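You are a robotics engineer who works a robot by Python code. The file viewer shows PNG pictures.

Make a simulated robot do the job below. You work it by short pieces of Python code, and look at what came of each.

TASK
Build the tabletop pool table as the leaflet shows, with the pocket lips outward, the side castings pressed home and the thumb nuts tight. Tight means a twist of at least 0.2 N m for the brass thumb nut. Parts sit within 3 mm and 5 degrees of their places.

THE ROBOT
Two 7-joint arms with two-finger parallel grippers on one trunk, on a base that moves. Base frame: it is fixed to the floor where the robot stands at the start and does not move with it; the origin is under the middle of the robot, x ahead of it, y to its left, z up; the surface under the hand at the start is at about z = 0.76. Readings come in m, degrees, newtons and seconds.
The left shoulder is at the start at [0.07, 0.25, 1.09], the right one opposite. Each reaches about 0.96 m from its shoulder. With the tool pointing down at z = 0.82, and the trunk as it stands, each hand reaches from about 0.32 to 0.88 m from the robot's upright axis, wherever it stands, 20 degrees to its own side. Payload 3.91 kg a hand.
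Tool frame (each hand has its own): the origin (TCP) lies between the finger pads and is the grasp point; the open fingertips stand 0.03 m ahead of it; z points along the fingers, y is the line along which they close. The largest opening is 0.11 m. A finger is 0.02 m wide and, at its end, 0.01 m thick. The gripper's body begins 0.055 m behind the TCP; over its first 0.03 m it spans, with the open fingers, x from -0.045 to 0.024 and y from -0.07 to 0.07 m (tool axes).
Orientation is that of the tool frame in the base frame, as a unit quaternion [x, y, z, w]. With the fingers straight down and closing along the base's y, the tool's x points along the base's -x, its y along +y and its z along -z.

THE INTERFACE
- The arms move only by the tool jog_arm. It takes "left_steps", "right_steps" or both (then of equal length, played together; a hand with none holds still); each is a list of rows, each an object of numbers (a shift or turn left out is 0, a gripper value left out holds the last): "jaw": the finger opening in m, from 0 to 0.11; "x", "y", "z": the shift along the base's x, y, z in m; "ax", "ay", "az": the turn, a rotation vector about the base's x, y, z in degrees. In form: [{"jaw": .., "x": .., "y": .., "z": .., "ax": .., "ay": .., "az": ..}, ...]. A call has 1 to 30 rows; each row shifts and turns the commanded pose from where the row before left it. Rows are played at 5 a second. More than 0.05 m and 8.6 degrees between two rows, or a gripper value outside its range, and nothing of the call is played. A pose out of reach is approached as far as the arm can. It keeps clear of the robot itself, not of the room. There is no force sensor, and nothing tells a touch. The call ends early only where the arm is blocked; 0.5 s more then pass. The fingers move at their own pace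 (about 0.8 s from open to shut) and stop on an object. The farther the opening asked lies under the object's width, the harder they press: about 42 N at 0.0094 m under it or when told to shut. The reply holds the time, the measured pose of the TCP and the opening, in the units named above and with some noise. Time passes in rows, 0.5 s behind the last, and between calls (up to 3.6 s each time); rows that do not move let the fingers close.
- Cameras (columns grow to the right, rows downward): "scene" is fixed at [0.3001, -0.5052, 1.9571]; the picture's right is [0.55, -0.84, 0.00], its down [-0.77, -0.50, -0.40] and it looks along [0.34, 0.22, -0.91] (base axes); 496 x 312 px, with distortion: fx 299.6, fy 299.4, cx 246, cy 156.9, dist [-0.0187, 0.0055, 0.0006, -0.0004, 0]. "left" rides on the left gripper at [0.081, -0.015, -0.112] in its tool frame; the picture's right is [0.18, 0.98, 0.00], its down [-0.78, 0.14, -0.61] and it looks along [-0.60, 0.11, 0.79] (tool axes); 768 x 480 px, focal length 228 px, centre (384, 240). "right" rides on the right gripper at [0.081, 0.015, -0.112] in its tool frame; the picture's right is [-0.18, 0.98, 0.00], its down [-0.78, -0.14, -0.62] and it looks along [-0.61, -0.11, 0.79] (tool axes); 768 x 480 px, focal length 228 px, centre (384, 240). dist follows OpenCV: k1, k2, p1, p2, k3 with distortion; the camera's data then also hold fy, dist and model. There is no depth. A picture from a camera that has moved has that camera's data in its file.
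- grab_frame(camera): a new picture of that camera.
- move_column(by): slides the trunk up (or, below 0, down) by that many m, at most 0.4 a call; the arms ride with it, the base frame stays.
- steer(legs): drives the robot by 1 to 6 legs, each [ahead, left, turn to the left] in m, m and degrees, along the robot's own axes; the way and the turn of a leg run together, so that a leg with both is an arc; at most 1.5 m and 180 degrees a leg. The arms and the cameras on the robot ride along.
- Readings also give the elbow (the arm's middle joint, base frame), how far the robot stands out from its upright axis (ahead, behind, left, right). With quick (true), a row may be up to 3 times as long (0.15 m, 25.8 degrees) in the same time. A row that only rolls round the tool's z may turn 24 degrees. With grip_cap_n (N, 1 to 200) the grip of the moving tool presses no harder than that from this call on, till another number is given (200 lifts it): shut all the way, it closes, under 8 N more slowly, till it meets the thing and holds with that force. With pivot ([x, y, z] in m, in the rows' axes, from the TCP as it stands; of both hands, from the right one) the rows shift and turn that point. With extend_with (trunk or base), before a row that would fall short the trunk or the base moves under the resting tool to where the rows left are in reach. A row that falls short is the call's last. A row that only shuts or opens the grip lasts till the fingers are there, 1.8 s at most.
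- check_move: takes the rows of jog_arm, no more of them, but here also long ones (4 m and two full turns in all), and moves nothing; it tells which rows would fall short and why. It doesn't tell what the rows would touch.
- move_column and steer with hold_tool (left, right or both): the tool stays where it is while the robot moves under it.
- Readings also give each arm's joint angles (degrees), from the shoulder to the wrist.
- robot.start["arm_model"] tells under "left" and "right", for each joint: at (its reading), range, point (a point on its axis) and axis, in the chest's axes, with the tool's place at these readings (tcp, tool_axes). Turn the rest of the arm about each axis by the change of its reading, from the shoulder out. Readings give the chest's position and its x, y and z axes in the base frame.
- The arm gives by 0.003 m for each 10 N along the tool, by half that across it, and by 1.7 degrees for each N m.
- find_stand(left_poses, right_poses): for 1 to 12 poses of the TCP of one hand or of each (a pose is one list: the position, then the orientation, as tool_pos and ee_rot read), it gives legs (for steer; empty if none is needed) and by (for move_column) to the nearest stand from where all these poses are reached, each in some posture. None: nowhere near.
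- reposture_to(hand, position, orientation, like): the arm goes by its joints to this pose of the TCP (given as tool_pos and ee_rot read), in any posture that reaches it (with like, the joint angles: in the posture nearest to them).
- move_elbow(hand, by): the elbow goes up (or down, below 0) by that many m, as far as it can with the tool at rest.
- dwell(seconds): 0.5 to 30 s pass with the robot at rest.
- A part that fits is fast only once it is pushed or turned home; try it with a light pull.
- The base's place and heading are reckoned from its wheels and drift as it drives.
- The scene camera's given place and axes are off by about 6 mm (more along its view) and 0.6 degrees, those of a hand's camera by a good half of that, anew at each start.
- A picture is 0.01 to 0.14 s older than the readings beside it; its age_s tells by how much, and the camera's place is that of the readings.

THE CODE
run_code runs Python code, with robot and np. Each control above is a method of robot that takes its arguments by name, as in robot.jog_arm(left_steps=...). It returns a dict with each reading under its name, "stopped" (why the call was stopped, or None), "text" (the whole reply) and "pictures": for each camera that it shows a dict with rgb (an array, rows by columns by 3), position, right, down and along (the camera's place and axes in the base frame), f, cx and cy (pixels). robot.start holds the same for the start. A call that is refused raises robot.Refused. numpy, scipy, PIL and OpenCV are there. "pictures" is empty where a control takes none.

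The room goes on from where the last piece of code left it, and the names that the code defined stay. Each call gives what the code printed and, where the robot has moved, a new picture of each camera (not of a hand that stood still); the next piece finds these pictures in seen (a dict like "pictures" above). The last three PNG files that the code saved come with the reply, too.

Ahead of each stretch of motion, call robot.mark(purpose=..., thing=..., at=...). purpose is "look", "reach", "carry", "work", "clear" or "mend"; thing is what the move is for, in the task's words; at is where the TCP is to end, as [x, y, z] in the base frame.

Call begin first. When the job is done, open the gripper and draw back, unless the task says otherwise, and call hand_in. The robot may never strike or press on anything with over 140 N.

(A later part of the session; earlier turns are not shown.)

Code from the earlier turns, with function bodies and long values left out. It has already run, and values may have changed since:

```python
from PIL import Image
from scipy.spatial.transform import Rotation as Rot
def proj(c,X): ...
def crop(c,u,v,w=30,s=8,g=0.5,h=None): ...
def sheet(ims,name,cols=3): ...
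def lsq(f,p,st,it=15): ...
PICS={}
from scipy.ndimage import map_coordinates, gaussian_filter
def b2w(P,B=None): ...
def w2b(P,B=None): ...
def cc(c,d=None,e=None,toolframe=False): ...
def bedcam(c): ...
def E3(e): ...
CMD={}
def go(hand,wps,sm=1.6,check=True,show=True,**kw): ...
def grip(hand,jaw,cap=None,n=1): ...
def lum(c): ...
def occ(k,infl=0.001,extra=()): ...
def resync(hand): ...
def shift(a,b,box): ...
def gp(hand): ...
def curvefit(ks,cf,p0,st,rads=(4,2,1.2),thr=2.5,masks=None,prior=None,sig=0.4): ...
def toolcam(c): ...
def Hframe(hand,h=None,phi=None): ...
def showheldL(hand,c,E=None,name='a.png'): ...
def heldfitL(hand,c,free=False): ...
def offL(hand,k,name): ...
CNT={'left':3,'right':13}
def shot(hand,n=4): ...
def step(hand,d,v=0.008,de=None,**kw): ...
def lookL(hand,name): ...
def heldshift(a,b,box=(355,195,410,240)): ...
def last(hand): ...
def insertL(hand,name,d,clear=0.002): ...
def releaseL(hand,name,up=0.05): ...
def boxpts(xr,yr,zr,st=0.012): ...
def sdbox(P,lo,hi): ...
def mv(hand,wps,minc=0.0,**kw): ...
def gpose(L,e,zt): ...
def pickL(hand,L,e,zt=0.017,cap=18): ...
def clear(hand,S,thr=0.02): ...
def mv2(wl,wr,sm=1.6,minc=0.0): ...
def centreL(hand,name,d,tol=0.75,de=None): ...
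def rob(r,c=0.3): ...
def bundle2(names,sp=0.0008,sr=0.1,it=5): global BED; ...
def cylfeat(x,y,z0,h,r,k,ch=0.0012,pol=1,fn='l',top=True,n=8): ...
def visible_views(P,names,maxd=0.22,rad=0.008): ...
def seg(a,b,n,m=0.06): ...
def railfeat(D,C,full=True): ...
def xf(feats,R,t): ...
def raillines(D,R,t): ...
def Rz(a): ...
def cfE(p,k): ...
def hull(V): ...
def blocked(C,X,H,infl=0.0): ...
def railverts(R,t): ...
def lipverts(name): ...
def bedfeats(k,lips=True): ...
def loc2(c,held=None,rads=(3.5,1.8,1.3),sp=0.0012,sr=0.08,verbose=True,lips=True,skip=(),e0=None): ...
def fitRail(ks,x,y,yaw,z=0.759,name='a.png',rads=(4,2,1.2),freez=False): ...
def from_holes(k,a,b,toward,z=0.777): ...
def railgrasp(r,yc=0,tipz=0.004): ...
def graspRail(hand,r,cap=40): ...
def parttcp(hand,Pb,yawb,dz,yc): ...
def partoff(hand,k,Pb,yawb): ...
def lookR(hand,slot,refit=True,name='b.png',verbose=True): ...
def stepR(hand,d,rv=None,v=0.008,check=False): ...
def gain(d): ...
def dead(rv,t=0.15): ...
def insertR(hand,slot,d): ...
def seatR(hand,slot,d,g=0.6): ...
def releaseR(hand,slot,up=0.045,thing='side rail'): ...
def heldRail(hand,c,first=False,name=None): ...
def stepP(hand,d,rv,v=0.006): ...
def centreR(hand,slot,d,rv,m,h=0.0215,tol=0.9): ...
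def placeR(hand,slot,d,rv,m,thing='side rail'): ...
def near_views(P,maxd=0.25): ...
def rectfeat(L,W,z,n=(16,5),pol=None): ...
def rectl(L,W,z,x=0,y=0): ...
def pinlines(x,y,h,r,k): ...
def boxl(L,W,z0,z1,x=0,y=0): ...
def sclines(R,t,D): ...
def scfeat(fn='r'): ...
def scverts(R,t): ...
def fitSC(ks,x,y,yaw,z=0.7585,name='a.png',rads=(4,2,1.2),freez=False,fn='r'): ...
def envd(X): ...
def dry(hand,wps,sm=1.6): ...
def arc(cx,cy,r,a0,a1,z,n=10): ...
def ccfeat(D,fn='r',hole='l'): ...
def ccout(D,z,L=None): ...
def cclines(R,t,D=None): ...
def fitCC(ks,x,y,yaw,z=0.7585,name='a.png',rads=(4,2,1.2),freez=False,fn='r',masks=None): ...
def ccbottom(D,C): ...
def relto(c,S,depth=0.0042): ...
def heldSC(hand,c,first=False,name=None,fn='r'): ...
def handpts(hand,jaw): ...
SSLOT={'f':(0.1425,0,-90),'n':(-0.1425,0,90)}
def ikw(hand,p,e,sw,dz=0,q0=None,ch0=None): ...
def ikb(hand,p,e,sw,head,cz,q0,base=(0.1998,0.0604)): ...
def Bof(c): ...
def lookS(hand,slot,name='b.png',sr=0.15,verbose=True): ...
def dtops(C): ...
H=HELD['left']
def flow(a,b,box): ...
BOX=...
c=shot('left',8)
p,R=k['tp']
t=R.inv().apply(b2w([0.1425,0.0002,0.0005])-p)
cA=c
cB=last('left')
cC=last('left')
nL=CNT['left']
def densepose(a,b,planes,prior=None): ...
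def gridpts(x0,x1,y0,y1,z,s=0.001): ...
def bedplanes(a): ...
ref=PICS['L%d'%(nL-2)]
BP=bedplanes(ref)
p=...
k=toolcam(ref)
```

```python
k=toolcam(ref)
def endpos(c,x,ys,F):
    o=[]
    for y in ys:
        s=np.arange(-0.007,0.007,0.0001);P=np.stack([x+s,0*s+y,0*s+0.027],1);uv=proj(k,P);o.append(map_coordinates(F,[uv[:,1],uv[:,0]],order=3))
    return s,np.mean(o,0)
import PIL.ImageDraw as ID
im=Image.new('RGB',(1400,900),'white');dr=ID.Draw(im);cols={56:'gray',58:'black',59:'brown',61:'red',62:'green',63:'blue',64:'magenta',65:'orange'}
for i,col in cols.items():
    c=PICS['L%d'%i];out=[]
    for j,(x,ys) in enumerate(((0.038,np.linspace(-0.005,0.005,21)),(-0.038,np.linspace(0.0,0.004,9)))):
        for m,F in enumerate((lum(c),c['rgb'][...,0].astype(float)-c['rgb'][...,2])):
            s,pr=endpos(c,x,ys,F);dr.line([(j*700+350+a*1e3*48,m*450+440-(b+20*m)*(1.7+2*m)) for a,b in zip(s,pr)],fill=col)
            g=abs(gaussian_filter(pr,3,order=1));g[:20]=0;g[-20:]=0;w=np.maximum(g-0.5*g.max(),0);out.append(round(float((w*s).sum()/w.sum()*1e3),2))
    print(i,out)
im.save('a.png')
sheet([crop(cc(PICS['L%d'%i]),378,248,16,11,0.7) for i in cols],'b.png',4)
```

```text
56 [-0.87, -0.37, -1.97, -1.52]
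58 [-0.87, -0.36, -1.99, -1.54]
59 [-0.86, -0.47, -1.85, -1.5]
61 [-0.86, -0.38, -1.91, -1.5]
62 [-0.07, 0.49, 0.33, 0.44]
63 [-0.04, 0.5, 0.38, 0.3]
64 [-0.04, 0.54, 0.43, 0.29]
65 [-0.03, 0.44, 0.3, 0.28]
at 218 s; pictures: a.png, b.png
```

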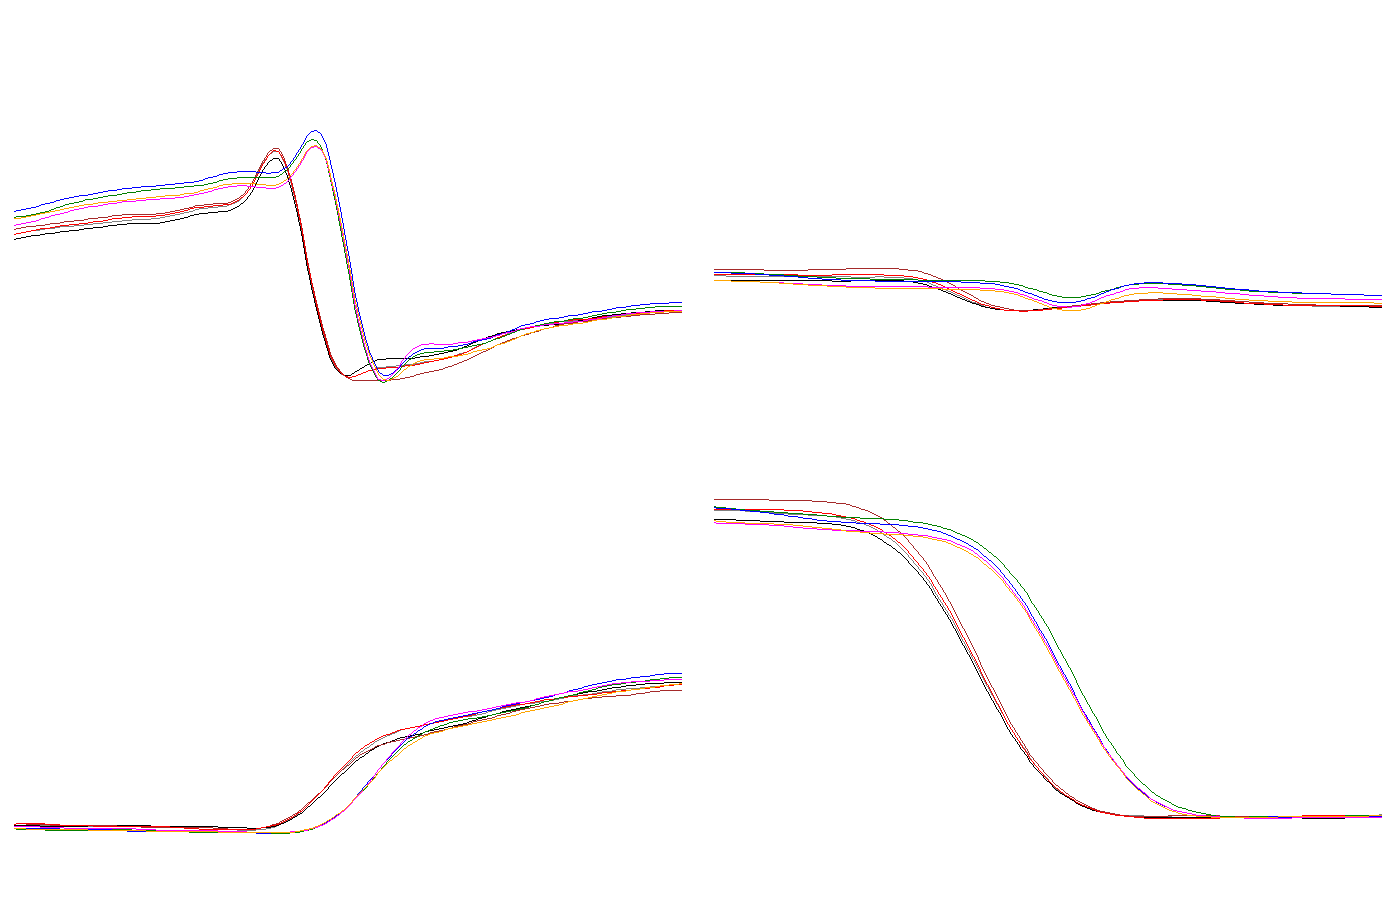

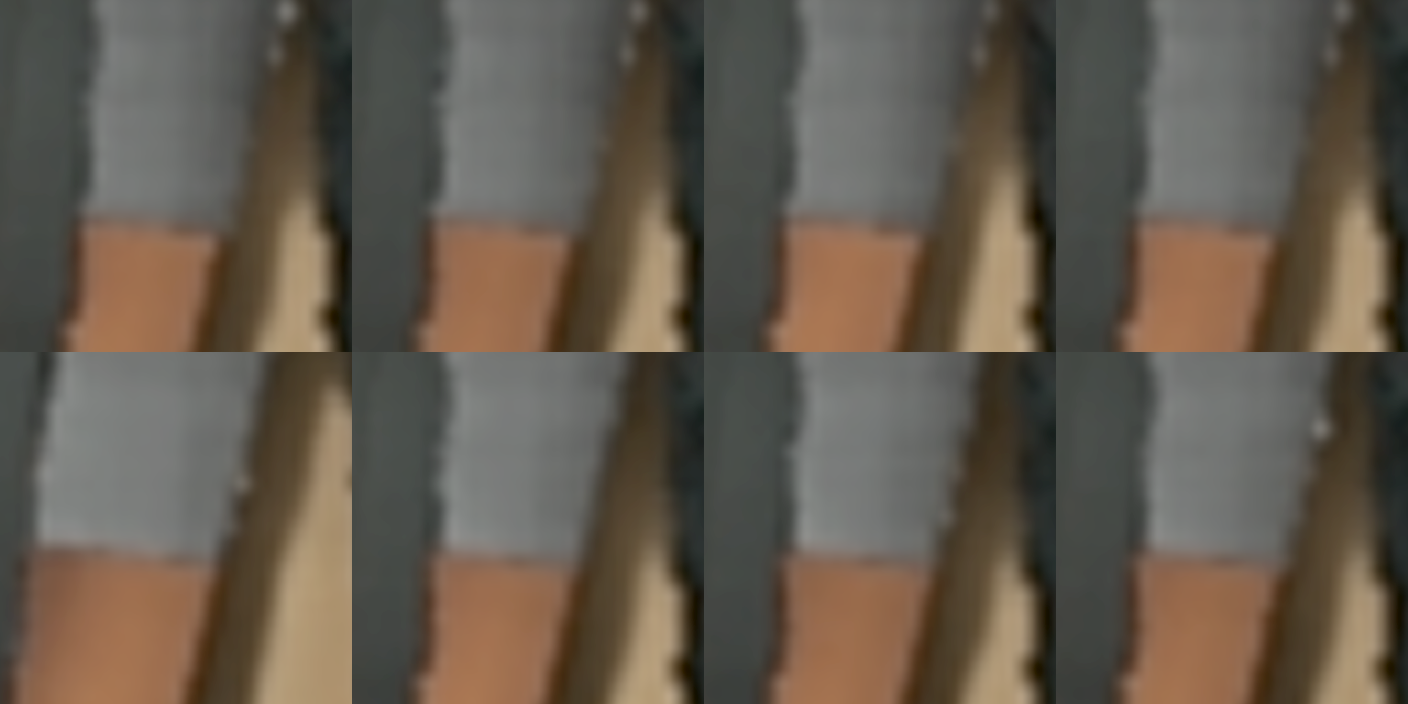

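```python
robot.mark(purpose='mend',thing='side casting',at=[0.7383,-0.2145,0.883])
resync('left')
go('left',[dict(jaw=0.020,n=2),dict(d=[0,0,0.0055],v=0.005)],sm=1.0,check=False)
cD=shot('left',8);k=loc2(cD,[scverts(H['R'],H['t']+[0,0,0.006])],sr=0.15);print((w2b(k['tp'][0])*1e3).round(2))
q=fitSC([bedcam(cD)],0.1425,0,-90,z=0.0,freez=True,rads=(2,1.3))
p,e=densepose(ref,cD,BP);print(p.round(2),e)
```

```text
left [ 0.736  -0.2146  0.8823] [-90.73   0.08   0.08] gap 0.02 | meas-cmd mm [-2.3  0.2  0.4] deg [-0.32 -0.16 -0.08] | elb [0.6344, 0.1452, 1.0972] q [79.2, -19.4, -90.5, 56.6, 79.7, -86.8, -12.9] t 219.2
loc 182 [-0.08  0.05  0.04] [0.77 1.22 0.75] sd [0.08 0.12 0.32] mad 0.30 
[140.77  -0.18  55.02]
side casting [142.39   0.02 -89.96   0.65] (0.26, 48)
[-1.33  0.58 11.19  2.49 -1.15 -0.07  0.83] 8.021571465914942
at 219 s; pictures: scene, left, a.png
```

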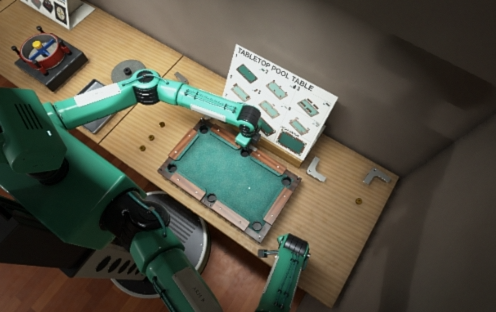

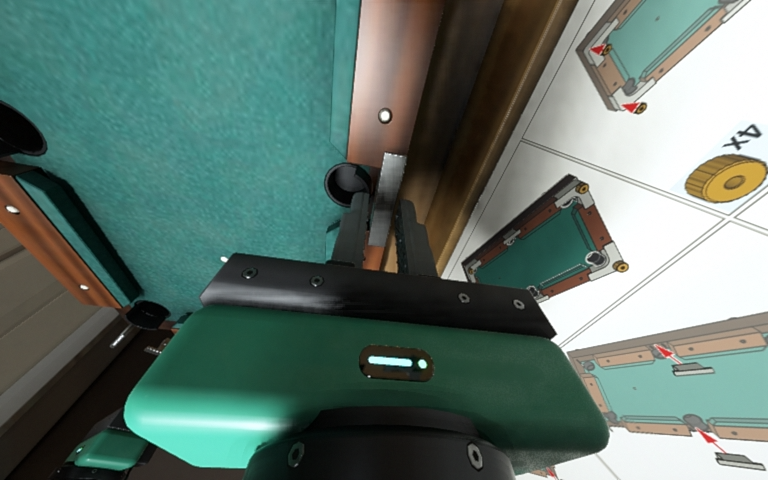

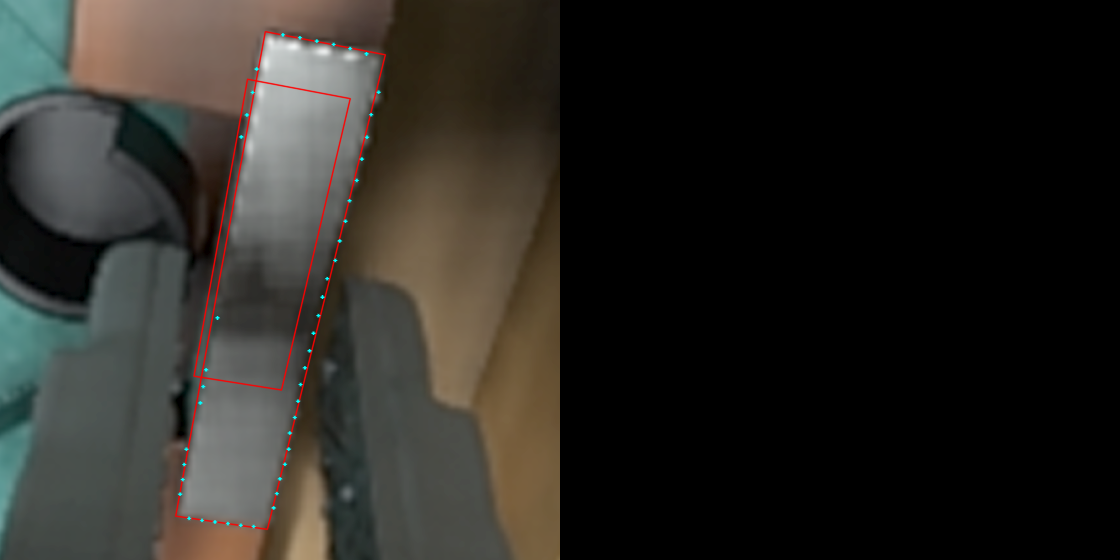

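```python
robot.mark(purpose='work',thing='side casting',at=[0.7383,-0.2145,0.878])
resync('left')
go('left',[dict(jaw=0.0005,d=[0.0014,0,0],n=2),dict(n=1),dict(d=[0,0,-0.0085],v=0.004)],sm=1.0,check=False)
def lookP(hand,slot,ref=None):
    c=shot(hand,8);x,y,yaw=SSLOT[slot];p,R=cc(c)['tp'];V=R.inv().apply(b2w(scverts(Rz(yaw),np.array([x,y,0])))-p);k=loc2(c,[V],sr=0.15,verbose=False)
    print('TCP in bed',(w2b(k['tp'][0])*1e3).round(2),'tcp-cmd',((c['tool'][0]-CMD[hand][:3])*1e3).round(1));return c
c1=lookP('left','f')
go('left',[dict(d=[0,0,-0.004],v=0.004)],sm=0.8,check=False);c2=lookP('left','f')
go('left',[dict(d=[0,0,-0.004],v=0.004)],sm=0.8,check=False);c3=lookP('left','f')
B1=bedplanes(c1)
for c in(c2,c3): p,e=densepose(c1,c,B1);print(p.round(2),round(e,2),flow(c1,c,(376,146,412,170)))
sheet([crop(cc(c),385,195,50,5,0.7) for c in(c1,c2,c3)],'b.png',3)
```

```text
left [ 0.7395 -0.2137  0.8821] [-91.13  -0.08   0.08] gap 0.0 | meas-cmd mm [2.1 0.9 8.3] deg [ 0.16 -0.   -0.4 ] | elb [0.6382, 0.1461, 1.0985] q [78.9, -19.7, -90.5, 55.5, 79.4, -86.7, -14.0] t 221.3
TCP in bed [143.43   0.46  53.89] tcp-cmd [2.1 0.9 8.3]
left [ 0.7395 -0.2137  0.882 ] [-91.13  -0.08   0.08] gap 0.0 | meas-cmd mm [ 2.1  0.9 12.2] deg [ 0.16 -0.   -0.4 ] | elb [0.6362, 0.1418, 1.0971] q [78.8, -19.8, -90.4, 55.2, 79.3, -86.8, -14.2] t 221.9
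TCP in bed [143.44   0.42  53.64] tcp-cmd [ 2.1  0.9 12.2]
left [ 0.7395 -0.2137  0.882 ] [-91.13  -0.16   0.16] gap 0.0 | meas-cmd mm [ 2.1  0.9 16.2] deg [ 0.24 -0.08 -0.4 ] | elb [0.6337, 0.1445, 1.0965] q [78.8, -19.9, -90.4, 54.9, 79.2, -86.7, -14.3] t 222.5
TCP in bed [143.42   0.42  53.63] tcp-cmd [ 2.1  0.9 16.2]
[-0.01 -0.04 -0.04  0.06 -0.01 -0.    1.05] 0.32 ([-0.09000000357627869, 0.029999999329447746], 0.998)
[-0.01 -0.07 -0.15  0.12 -0.    0.    1.05] 0.42 ([-0.18000000715255737, 0.1599999964237213], 0.995)
at 223 s; pictures: scene, left, b.png
```

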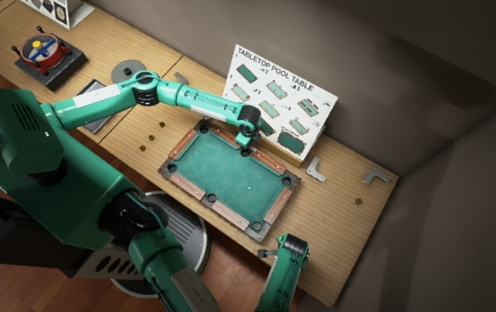

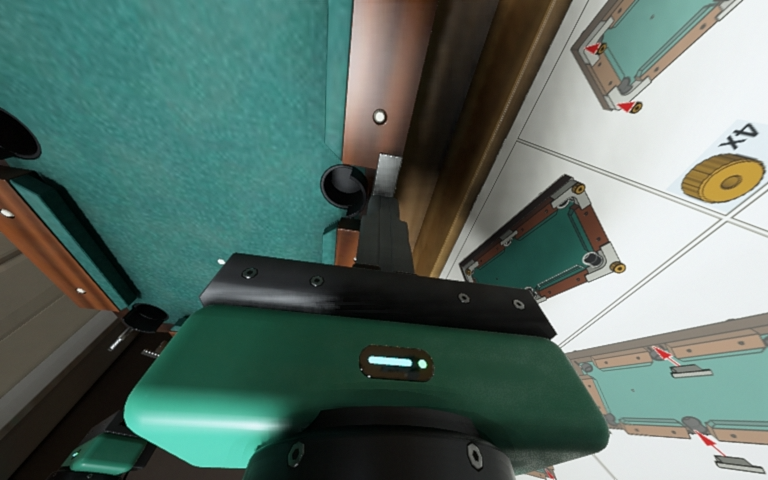

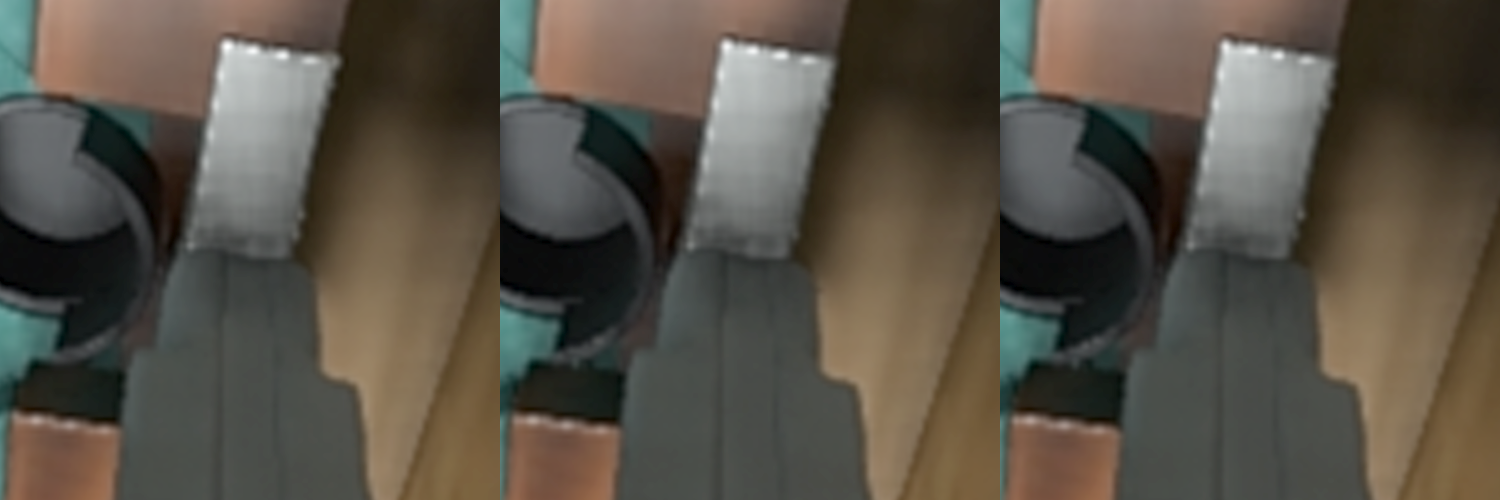

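```python
go('left',[dict(d=[0,0,0.0178],v=0.008),dict(jaw=0.022,n=1.5)],sm=0.8,check=False)
c4=lookP('left','f');q=fitSC([bedcam(c4)],0.1425,0,-90,z=0.0,freez=True,rads=(2,1.3))
B1=bedplanes(cD);p,e=densepose(cD,c4,B1);print(p.round(2),e)
k=toolcam(ref)
for c in(cD,c4):
    out=[]
    for j,(x,ys) in enumerate(((0.040,np.linspace(-0.004,0.004,21)),(-0.033,np.linspace(-0.002,0.003,9)))):
        for m,F in enumerate((lum(c),c['rgb'][...,0].astype(float)-c['rgb'][...,2])):
            s,pr=endpos(c,x,ys,F);g=abs(gaussian_filter(pr,3,order=1));g[:20]=0;g[-20:]=0;w=np.maximum(g-0.5*g.max(),0);out.append(round(float((w*s).sum()/w.sum()*1e3),2))
    print(out)
```

```text
left [ 0.7399 -0.2126  0.8825] [-91.13  -0.     0.  ] gap 0.022 | meas-cmd mm [ 2.5  2.  -1.1] deg [ 0.08  0.08 -0.4 ] | elb [0.6381, 0.1451, 1.0985] q [79.0, -19.3, -90.0, 56.4, 79.1, -87.1, -13.6] t 223.8
TCP in bed [143.85   0.77  55.6 ] tcp-cmd [ 2.5  2.  -1.1]
side casting [142.3   -0.03 -89.78  -0.84] (0.13, 43)
[-1.06 -3.05  0.99  0.15  0.03 -0.32  1.02] 0.6656480602502843
[-0.26, 0.24, 0.92, 0.51]
[-0.8, -0.28, 1.24, 1.07]
at 224 s; pictures: scene, left, a.png
```

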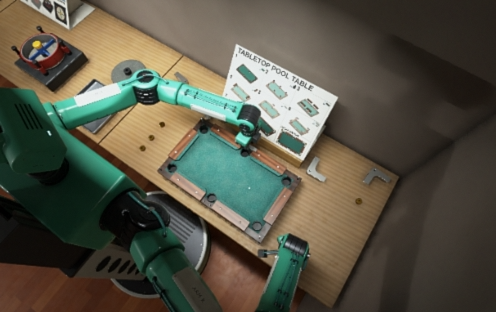

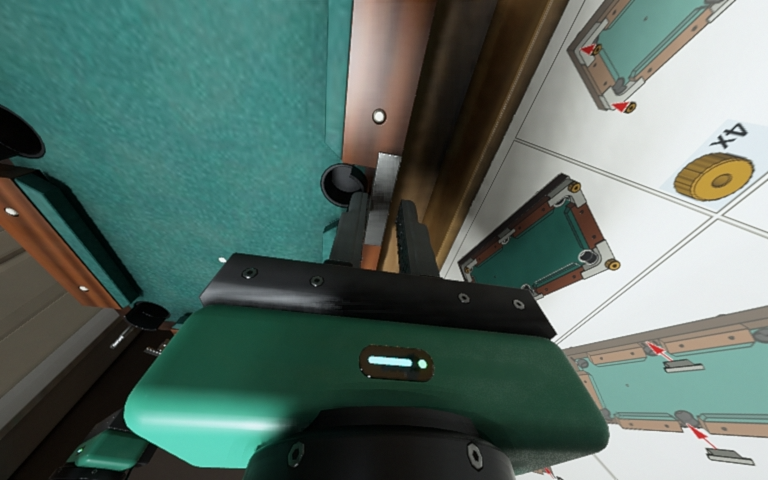

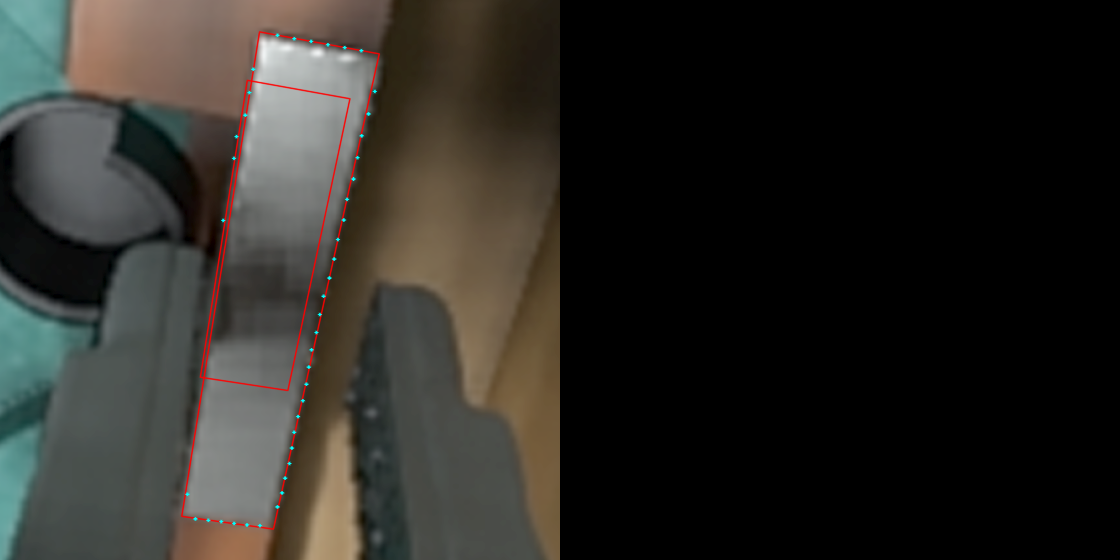

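```python
robot.mark(purpose='work',thing='side casting',at=[0.7383,-0.2140,0.878])
resync('left')
go('left',[dict(d=[-0.001,-0.0003,-0.005],v=0.005),dict(jaw=0.0,n=1),dict(n=1)],sm=0.8,check=False)
c5=lookP('left','f')
go('left',[dict(d=[0,0,0.0028],v=0.003)],sm=0.8,check=False)
c6=lookP('left','f');B1=bedplanes(c5);p,e=densepose(c5,c6,B1);print(p.round(2),round(e,2),flow(c5,c6,(376,146,412,170)))
```

```text
left [ 0.7357 -0.2145  0.8806] [-91.13   0.    -0.16] gap 0.0001 | meas-cmd mm [-3.2 -1.6  3.1] deg [ 0.    0.16 -0.  ] | elb [0.6367, 0.1451, 1.0925] q [78.7, -19.4, -90.1, 56.4, 79.0, -87.1, -13.5] t 224.8
TCP in bed [140.85   0.28  53.61] tcp-cmd [-3.2 -1.6  3.1]
left [ 0.7371 -0.2139  0.8815] [-91.13  -0.16  -0.16] gap 0.0001 | meas-cmd mm [-1.8 -1.   1.2] deg [ 0.16  0.16 -0.  ] | elb [0.6359, 0.1447, 1.0942] q [78.7, -19.4, -90.0, 56.4, 79.0, -87.2, -13.5] t 225.6
TCP in bed [142.06   0.38  53.8 ] tcp-cmd [-1.8 -1.   1.2]
[-0.1  -1.17 -0.04 -0.04 -0.04  0.05  0.99] 0.49 ([-1.7100000381469727, -0.1899999976158142], 0.991)
at 226 s; pictures: scene, left
```

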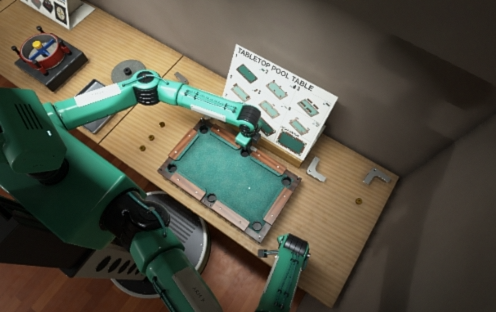

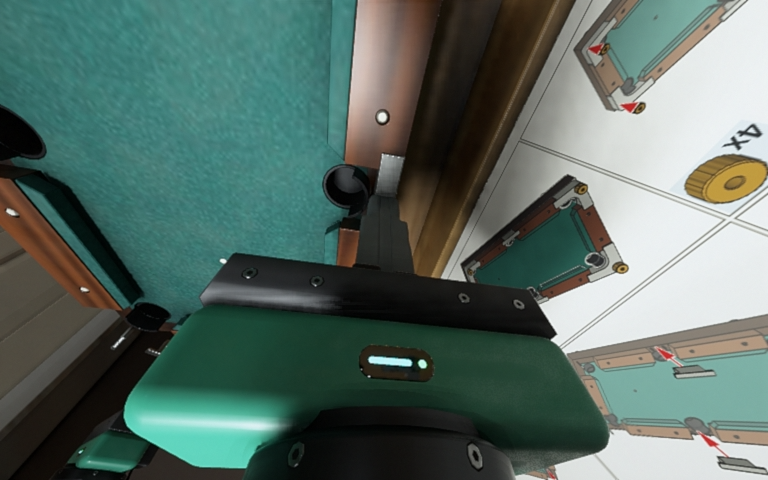

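```python
robot.mark(purpose='mend',thing='side casting',at=[0.7383,-0.2140,0.878])
go('left',[dict(d=[0,0,0.002],v=0.004)],sm=0.3,check=False)
grip('left',0.022)
resync('left');go('left',[dict(d=[0,0,-0.0048],v=0.005)],sm=0.8,check=False)
c5=lookP('left','f')
```

```text
left [ 0.7378 -0.2147  0.8832] [-91.13  -0.08  -0.08] gap 0.0001 | meas-cmd mm [-1.1 -1.8  0.9] deg [ 0.08  0.08 -0.  ] | elb [0.6343, 0.1443, 1.0942] q [78.9, -19.6, -89.9, 56.2, 79.0, -87.3, -13.6] t 226.4
left [ 0.7377 -0.2142  0.883 ] [-90.97  -0.16  -0.  ] gap 0.0221 | meas-cmd mm [-1.2 -1.3  0.7] deg [ 0.16 -0.    0.16] | elb [0.6381, 0.1417, 1.0964] q [78.8, -19.5, -89.9, 56.2, 79.0, -87.3, -13.6] t 227.0
left [ 0.7373 -0.2146  0.8783] [-90.97  -0.08  -0.08] gap 0.0221 | meas-cmd mm [-0.4 -0.4  0.1] deg [-0.08  0.08 -0.  ] | elb [0.6336, 0.1456, 1.093] q [78.4, -19.6, -90.1, 55.9, 78.7, -87.0, -13.7] t 227.9
TCP in bed [142.19  -0.46  51.03] tcp-cmd [-0.4 -0.4  0.1]
at 228 s; pictures: scene, left
```

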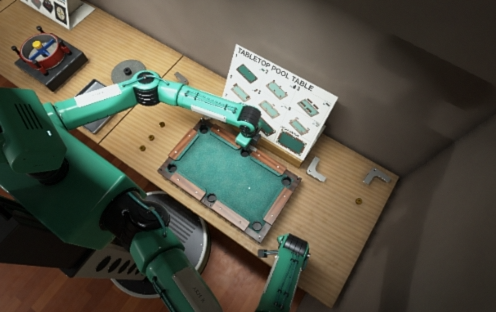

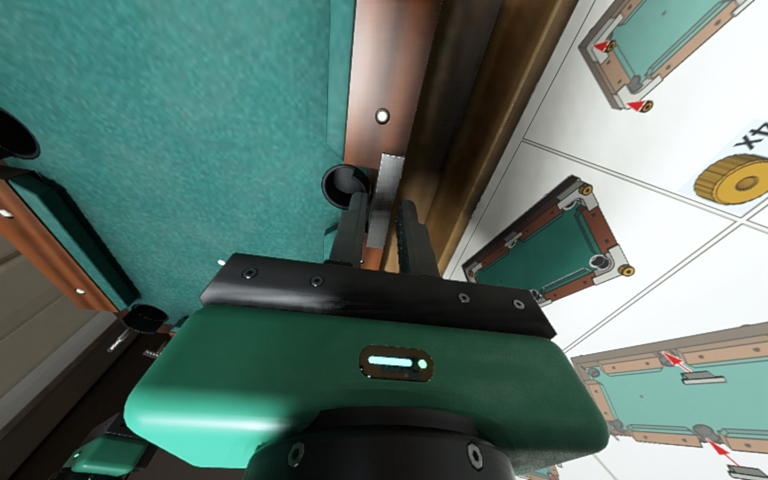

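```python
robot.mark(purpose='work',thing='side casting',at=[0.7375,-0.2145,0.880])
grip('left',0.0);c5=lookP('left','f')
go('left',[dict(d=[0,0,0.0026],v=0.003)],sm=0.8,check=False)
c6=lookP('left','f');B1=bedplanes(c5);p,e=densepose(c5,c6,B1);print(p.round(2),round(e,2),flow(c5,c6,(376,146,412,170)))
```

```text
left [ 0.7374 -0.2144  0.8783] [-90.97  -0.08  -0.08] gap 0.0136 | meas-cmd mm [-0.3 -0.2  0.1] deg [-0.08  0.08 -0.  ] | elb [0.6336, 0.1456, 1.093] q [78.4, -19.6, -90.0, 55.9, 78.8, -87.1, -13.7] t 228.4
TCP in bed [142.26  -0.3   50.9 ] tcp-cmd [-0.3 -0.2  0.1]
left [ 0.738  -0.2142  0.881 ] [-90.97  -0.08  -0.08] gap 0.0136 | meas-cmd mm [0.3 0.  0.2] deg [-0.08  0.08 -0.  ] | elb [0.636, 0.1428, 1.0959] q [78.6, -19.5, -89.9, 56.1, 78.8, -87.2, -13.6] t 229.1
TCP in bed [142.25   0.07  52.81] tcp-cmd [0.3 0.  0.2]
[-0.31 -0.03  1.79 -0.04 -0.01  0.01  0.99] 0.52 ([0.05000000074505806, -0.03999999910593033], 0.998)
at 229 s; pictures: scene, left
```

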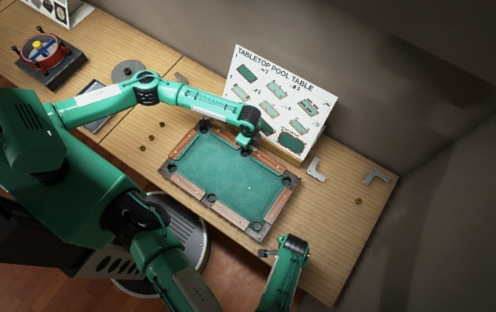

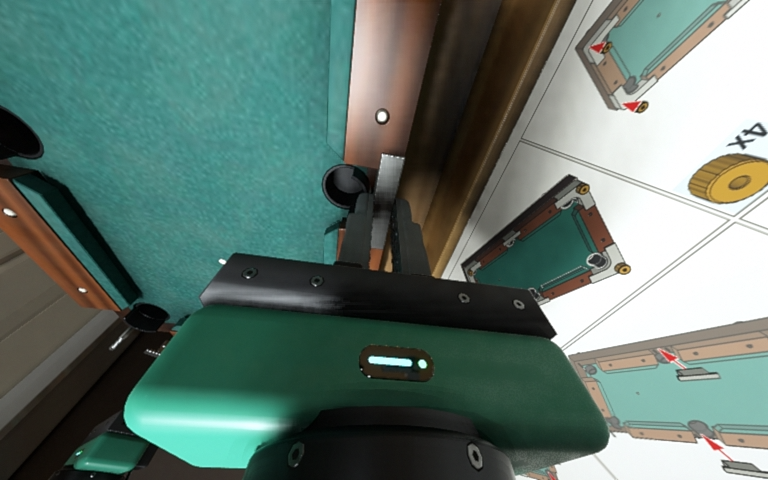

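```python
robot.mark(purpose='mend',thing='side casting',at=[0.7378,-0.2143,0.893])
cS=c5   # gripped, casting on its seat
kS=cc(cS);p,R=kS['tp'];H['t']=R.inv().apply(b2w([0.1424,0.0,0.0])-p);H['t'][1]=0.0001;print(H['t']*1e3);H['anchor']=(H['R'],H['t'].copy())
go('left',[dict(d=[0,0,0.0135],v=0.007)],sm=1.0,check=False)
d,rv=lookS('left','f')
```

```text
[ 0.15490201  0.1        50.89846074]
left [ 0.7384 -0.2154  0.894 ] [-90.89  -0.08  -0.08] gap 0.0136 | meas-cmd mm [ 0.7 -1.2 -0.3] deg [-0.08  0.08  0.08] | elb [0.6369, 0.1431, 1.1089] q [80.3, -19.6, -90.2, 56.3, 80.7, -87.5, -13.4] t 230.1
casting in hand [ 0.16  0.08 51.11] change [ 0.01 -0.02  0.21 -0.    0.14 -0.06] (0.19, 25)
loc 192 [ 0.13  0.19 -0.12] [ 0.53  1.68 -0.22] sd [0.09 0.13 0.34] mad 0.21 
casting-slot [ 0.28 -0.14 14.86] rot [ 0.13  0.28 -0.1 ] tcp-cmd [ 0.7 -1.2 -0.3]
at 230 s; pictures: scene, left, b.png
```

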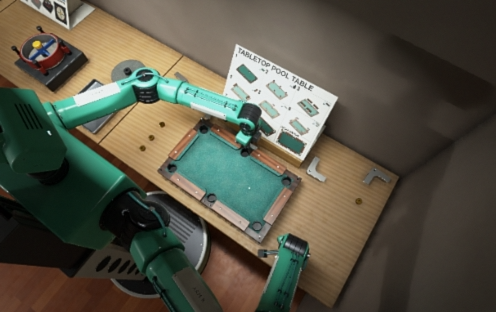

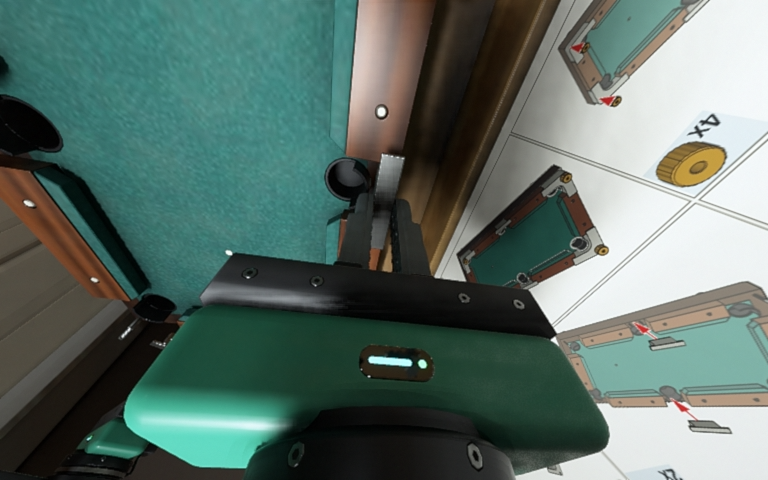

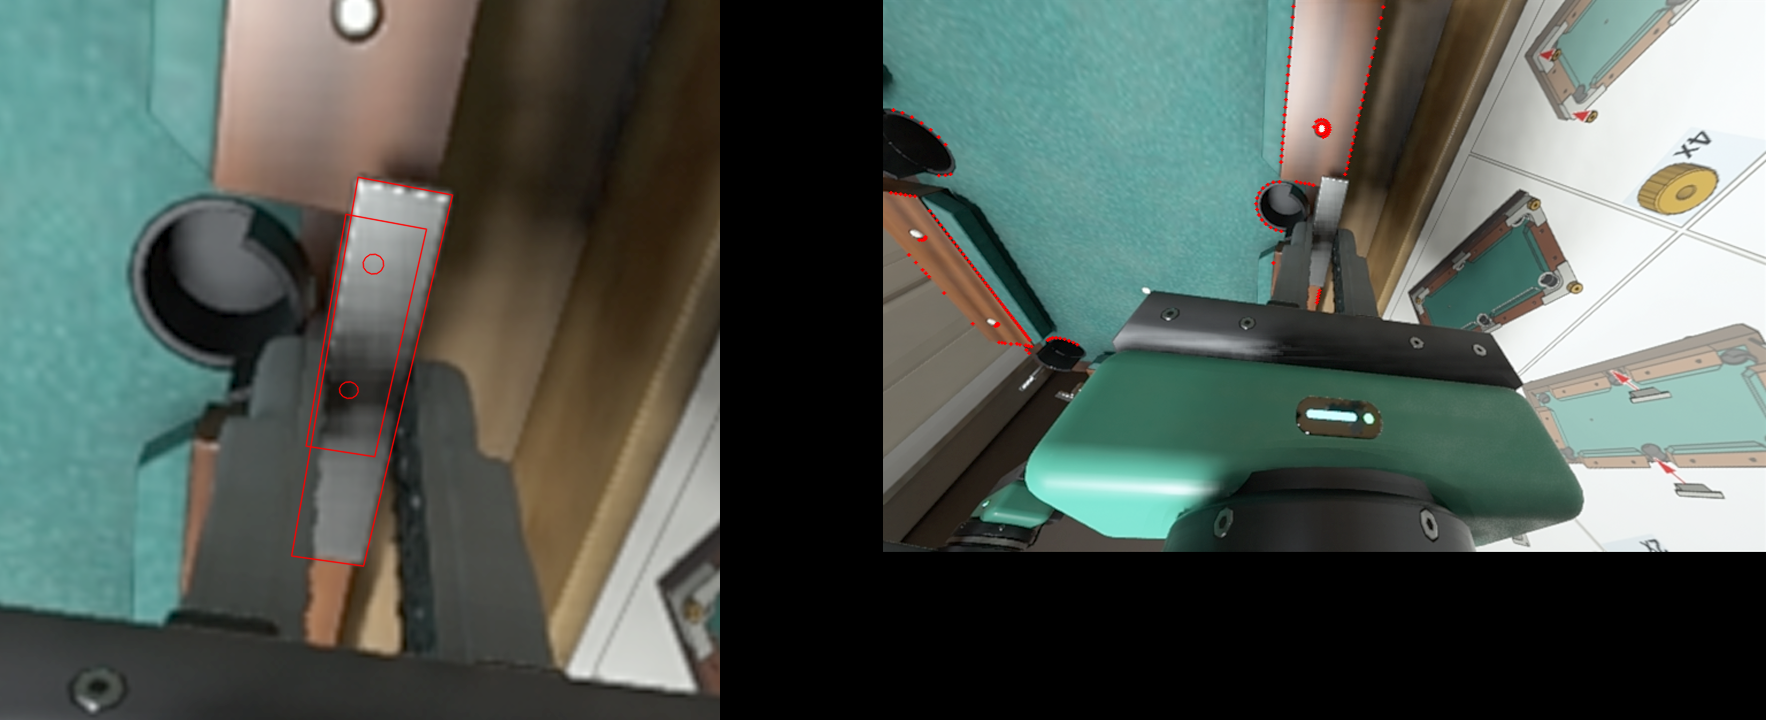

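```python
robot.mark(purpose='work',thing='side casting',at=[0.7378,-0.2143,0.878])
BS=bedplanes(cS);kT=toolcam(ref)
def ends(c):
    out=[]
    for x,ys,m in((0.039,np.linspace(-0.004,0.004,21),0),(-0.035,np.linspace(0.0,0.004,9),1)):
        F=lum(c) if m==0 else c['rgb'][...,0].astype(float)-c['rgb'][...,2]
        s,pr=endpos(c,x,ys,F);g=abs(gaussian_filter(pr,3,order=1));g[:20]=0;g[-20:]=0;w=np.maximum(g-0.5*g.max(),0);out.append(float((w*s).sum()/w.sum()*1e3))
    return np.array(out)
k=toolcam(ref);eS=ends(cS);LOG=[]
def probe(dz,v=0.004,sm=0.6):
    go('left',[dict(d=[0,0,dz],v=v)],sm=sm,check=False,show=False);c=shot('left',8);p,e=densepose(cS,c,BS);de=ends(c)-eS
    cum=(LOG[-1][0] if LOG else 14.9)+dz*1e3;LOG.append((cum,p[2]));print('cmd %.1f hand %.2f  lat'%(cum,p[2]),p[:2].round(2),p[3:6].round(2),'e %.2f'%e,'ends',de.round(2),'read z %.1f'%((c['tool'][0][2]-cS['tool'][0][2])*1e3),'gap',c['gap']);return c
probe(-0.012,0.005,1.0)
for dz in(-0.002,-0.002,-0.002,-0.003,-0.003): probe(dz)
```

```text
cmd 2.9 hand 3.36  lat [-0.21  0.01] [-0.05 -0.05 -0.04] e 0.64 ends [ 0.03 -0.01] read z 3.4 gap 0.0136
cmd 0.9 hand 2.20  lat [-0.25 -0.27] [-0.09 -0.04 -0.01] e 0.57 ends [0.02 0.  ] read z 2.9 gap 0.0136
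cmd -1.1 hand 1.01  lat [-0.25 -0.18] [-0.02  0.05 -0.  ] e 0.51 ends [ 0.02 -0.02] read z 1.5 gap 0.0136
cmd -3.1 hand -0.05  lat [0.05 0.03] [-0.05 -0.02 -0.02] e 0.33 ends [ 0.   -0.02] read z 0.1 gap 0.0136
cmd -6.1 hand -0.10  lat [0.07 0.02] [-0.01  0.04 -0.04] e 0.32 ends [-0.01 -0.01] read z 0.1 gap 0.0136
cmd -9.1 hand -0.17  lat [0.1  0.02] [ 0.08  0.05 -0.07] e 0.40 ends [-0.02  0.01] read z 0.0 gap 0.0136
at 234 s; pictures: scene, left
```

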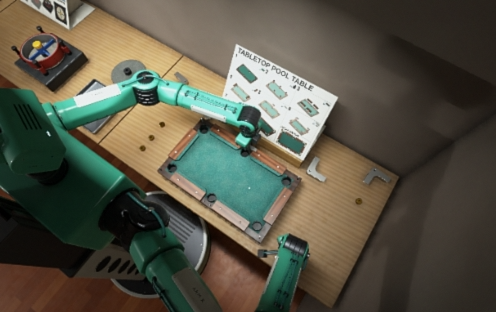

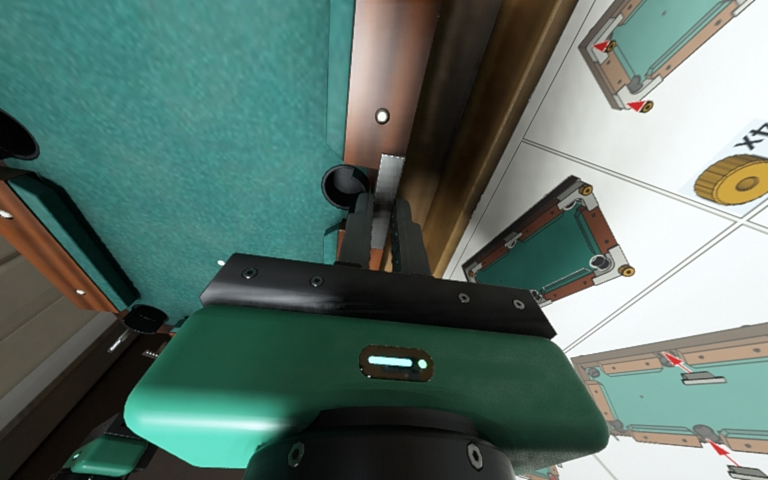

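```python
print(ends(cS)-ends(ref))
probe(0.0100,0.005,0.8)
if LOG[-1][1]<0.4: probe(0.0007)
```

```text
[0.85620767 2.69419502]
cmd 0.9 hand -0.10  lat [ 0.06 -0.  ] [-0.02 -0.06 -0.01] e 0.32 ends [-0.01 -0.02] read z 0.0 gap 0.0136
cmd 1.6 hand 3.55  lat [-0.25  0.15] [ 0.01 -0.02 -0.  ] e 0.62 ends [0.02 0.01] read z 3.3 gap 0.0136
at 235 s; pictures: scene, left
```

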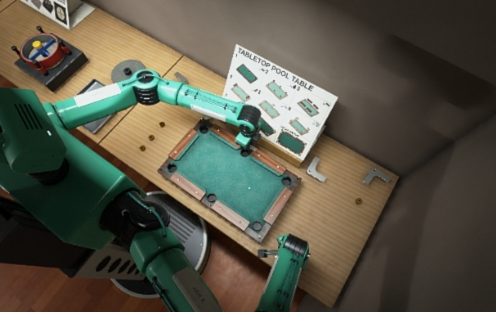

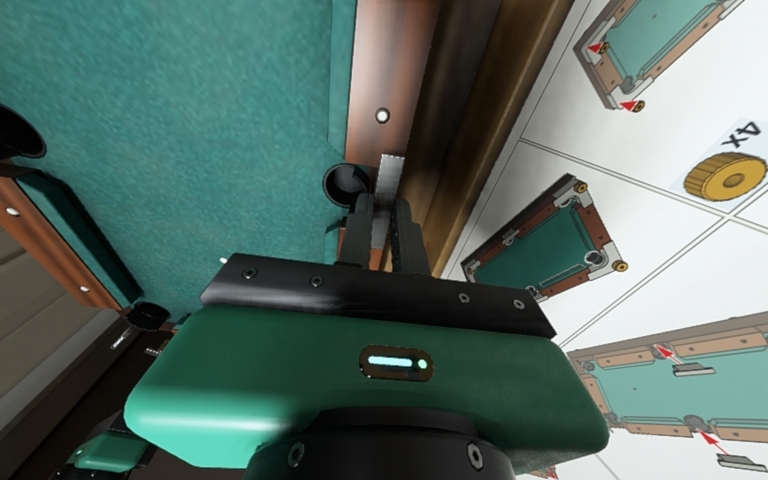

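```python
robot.mark(purpose='mend',thing='side casting',at=[0.7378,-0.2143,0.893])
go('left',[dict(d=[0,0,0.0115],v=0.007)],sm=1.0,check=False)
d,rv=lookS('left','f',name=None)
assert np.linalg.norm(d[:2])<0.0009
robot.mark(purpose='work',thing='side casting',at=[0.7378,-0.2143,0.878])
LOG=[(d[2]*1e3,d[2]*1e3)]
probe(-(d[2]-0.0035),0.005,1.0)
probe(-0.0135,0.004,1.0)
```

```text
left [ 0.7377 -0.2143  0.8926] [-91.13  -0.24  -0.08] gap 0.0136 | meas-cmd mm [ 0.  -0.1  0.1] deg [ 0.08  0.08 -0.16] | elb [0.6368, 0.1462, 1.1045] q [79.9, -19.3, -89.8, 56.8, 80.0, -87.8, -13.2] t 236.2
casting in hand [ 0.18  0.11 51.1 ] change [ 0.03  0.01  0.21  0.    0.15 -0.04] (0.13, 26)
loc 193 [0.03 0.22 0.07] [0.05 1.46 0.4 ] sd [0.09 0.14 0.34] mad 0.22 
casting-slot [-0.91  0.8  14.08] rot [ 0.2   0.3  -0.16] tcp-cmd [ 0.  -0.1  0.1]
Traceback (most recent call last):
  File "code140", line 4, in <module>
    assert np.linalg.norm(d[:2])<0.0009
           ^^^^^^^^^^^^^^^^^^^^^^^^^^^^
AssertionError
at 236 s; pictures: scene, left
```

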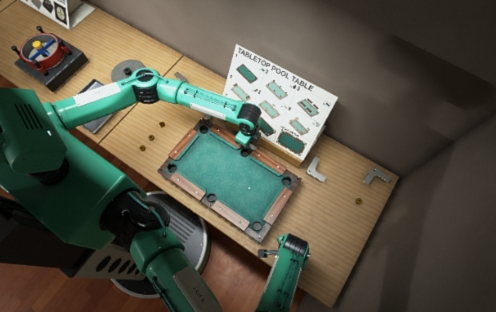

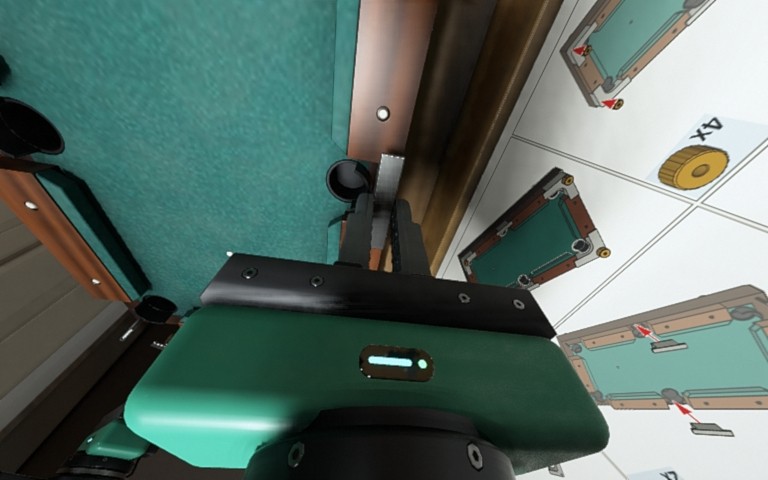

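```python
robot.mark(purpose='work',thing='side casting',at=[0.7378,-0.2143,0.878])
go('left',[dict(d=[-0.55*d[0],-0.55*d[1],-0.0035],v=0.005)],sm=0.8,check=False)
d,rv=lookS('left','f',name=None)
if np.linalg.norm(d[:2])<0.0009:
    LOG=[(d[2]*1e3,d[2]*1e3)]
    probe(-(d[2]-0.0035),0.005,1.0)
    if LOG[-1][1]<5.5: probe(-0.0135,0.004,1.0)
```

```text
left [ 0.7387 -0.215   0.8896] [-91.13  -0.24  -0.08] gap 0.0136 | meas-cmd mm [ 0.5 -0.4  0.6] deg [ 0.08  0.08 -0.16] | elb [0.6362, 0.1445, 1.0998] q [79.6, -19.7, -89.9, 56.0, 79.8, -87.6, -13.7] t 237.1
casting in hand [ 0.19  0.07 51.1 ] change [ 0.03 -0.03  0.2  -0.    0.15  0.07] (0.15, 26)
loc 185 [-0.    0.19  0.06] [0.74 0.82 0.24] sd [0.09 0.13 0.35] mad 0.23 
casting-slot [ 0.8  -0.57 10.91] rot [ 0.16  0.27 -0.16] tcp-cmd [ 0.5 -0.4  0.6]
at 237 s; pictures: scene, left
```

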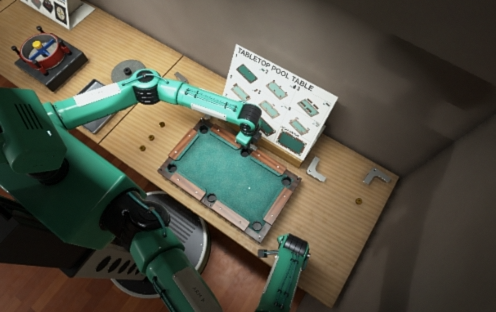

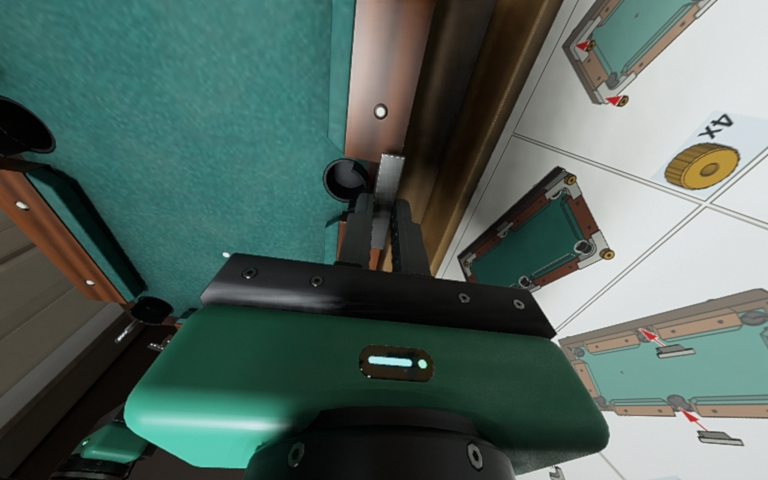

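```python
LOG=[(d[2]*1e3-2,d[2]*1e3)]
go('left',[dict(d=[-0.0003,0.0002,-0.002],v=0.004),dict(d=[0,0,-0.0055],v=0.004)],sm=0.8,check=False);LOG=[(d[2]*1e3-7.5,0)]
c=shot('left',8);p,e=densepose(cS,c,BS);print(p.round(2),e,ends(c)-eS)
if p[2]<5.5 and e<1.5: probe(-0.0135,0.004,1.0)
```

```text
left [ 0.7371 -0.2155  0.8831] [-90.97  -0.24  -0.25] gap 0.0136 | meas-cmd mm [-0.8 -1.1  1.6] deg [ 0.09  0.24 -0.  ] | elb [0.6367, 0.142, 1.0978] q [79.0, -19.7, -90.2, 55.9, 79.4, -87.2, -13.6] t 237.9
[ 0.35  0.18  4.2  -0.07 -0.14  0.02  1.01] 0.8284587080115151 [0.02870858 0.00287066]
cmd -10.1 hand -0.26  lat [ 0.17 -0.05] [ 0.37  0.18 -0.05] e 0.49 ends [-0.08  0.07] read z 0.5 gap 0.0136
at 239 s; pictures: scene, left
```

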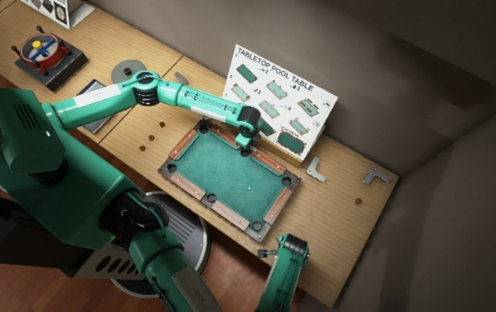

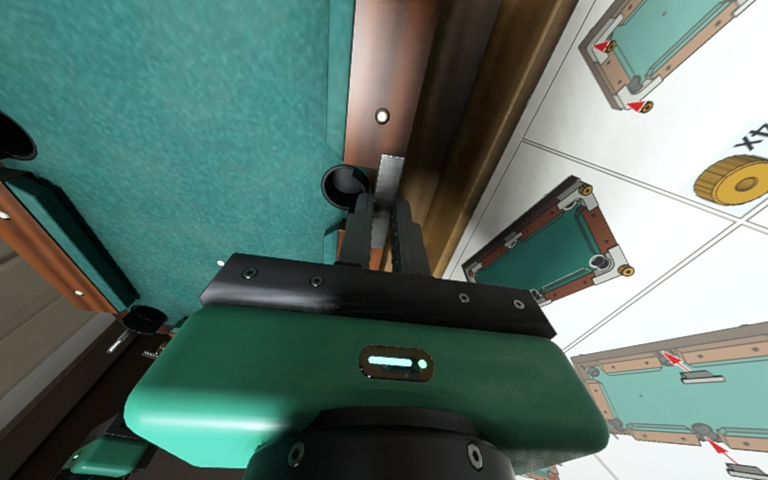

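```python
probe(0.008,0.005,0.8)
grip('left',0.0,cap=1.5,n=3)
c=shot('left',8);p,e=densepose(cS,c,BS);print(p.round(2),e,ends(c)-eS)
```

```text
cmd -2.1 hand -0.29  lat [ 0.15 -0.04] [ 0.21  0.12 -0.07] e 0.50 ends [-0.11 -0.01] read z 0.5 gap 0.0136
left [ 0.7376 -0.2148  0.8789] [-91.3  -0.    0. ] gap 0.0148 | meas-cmd mm [-0.3 -0.4  2.9] deg [-0.16  0.   -0.33] | elb [0.6368, 0.1447, 1.095] q [78.5, -19.5, -90.2, 56.0, 78.8, -86.9, -13.8] t 240.6
[ 0.11 -0.01 -0.18  0.12  0.07 -0.13  0.99] 0.5022644540098246 [-0.08309832  0.02086498]
at 241 s; pictures: scene
```

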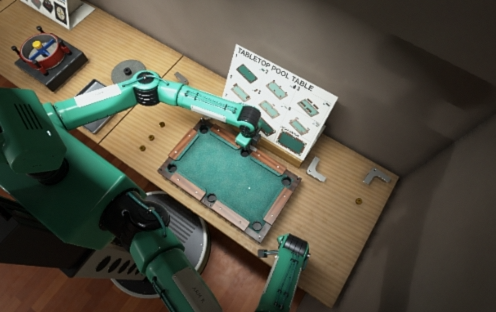

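```python
go('left',[dict(d=[0,0,0.0035],v=0.002)],sm=0.6,check=False)
c=shot('left',8);p,e=densepose(cS,c,BS);de=ends(c)-eS;print(p.round(2),e,de)
dz=(de[1]-de[0])/0.53;print('casting down in hand',round(dz,2),'hand up',p[2].round(2),'casting up',round(p[2]-dz,2))
```

```text
left [ 0.7378 -0.2149  0.8809] [-90.97  -0.24   0.08] gap 0.0145 | meas-cmd mm [-0.1 -0.5  1.4] deg [ 0.08 -0.08 -0.  ] | elb [0.6366, 0.1442, 1.0949] q [78.6, -19.6, -90.0, 56.0, 78.7, -87.2, -13.6] t 242.2
[-0.05 -0.08  1.93  0.13 -0.1   0.08  0.99] 0.5963443896772174 [0.49430728 1.57061404]
casting down in hand 2.03 hand up 1.93 casting up -0.1
at 242 s; pictures: scene
```

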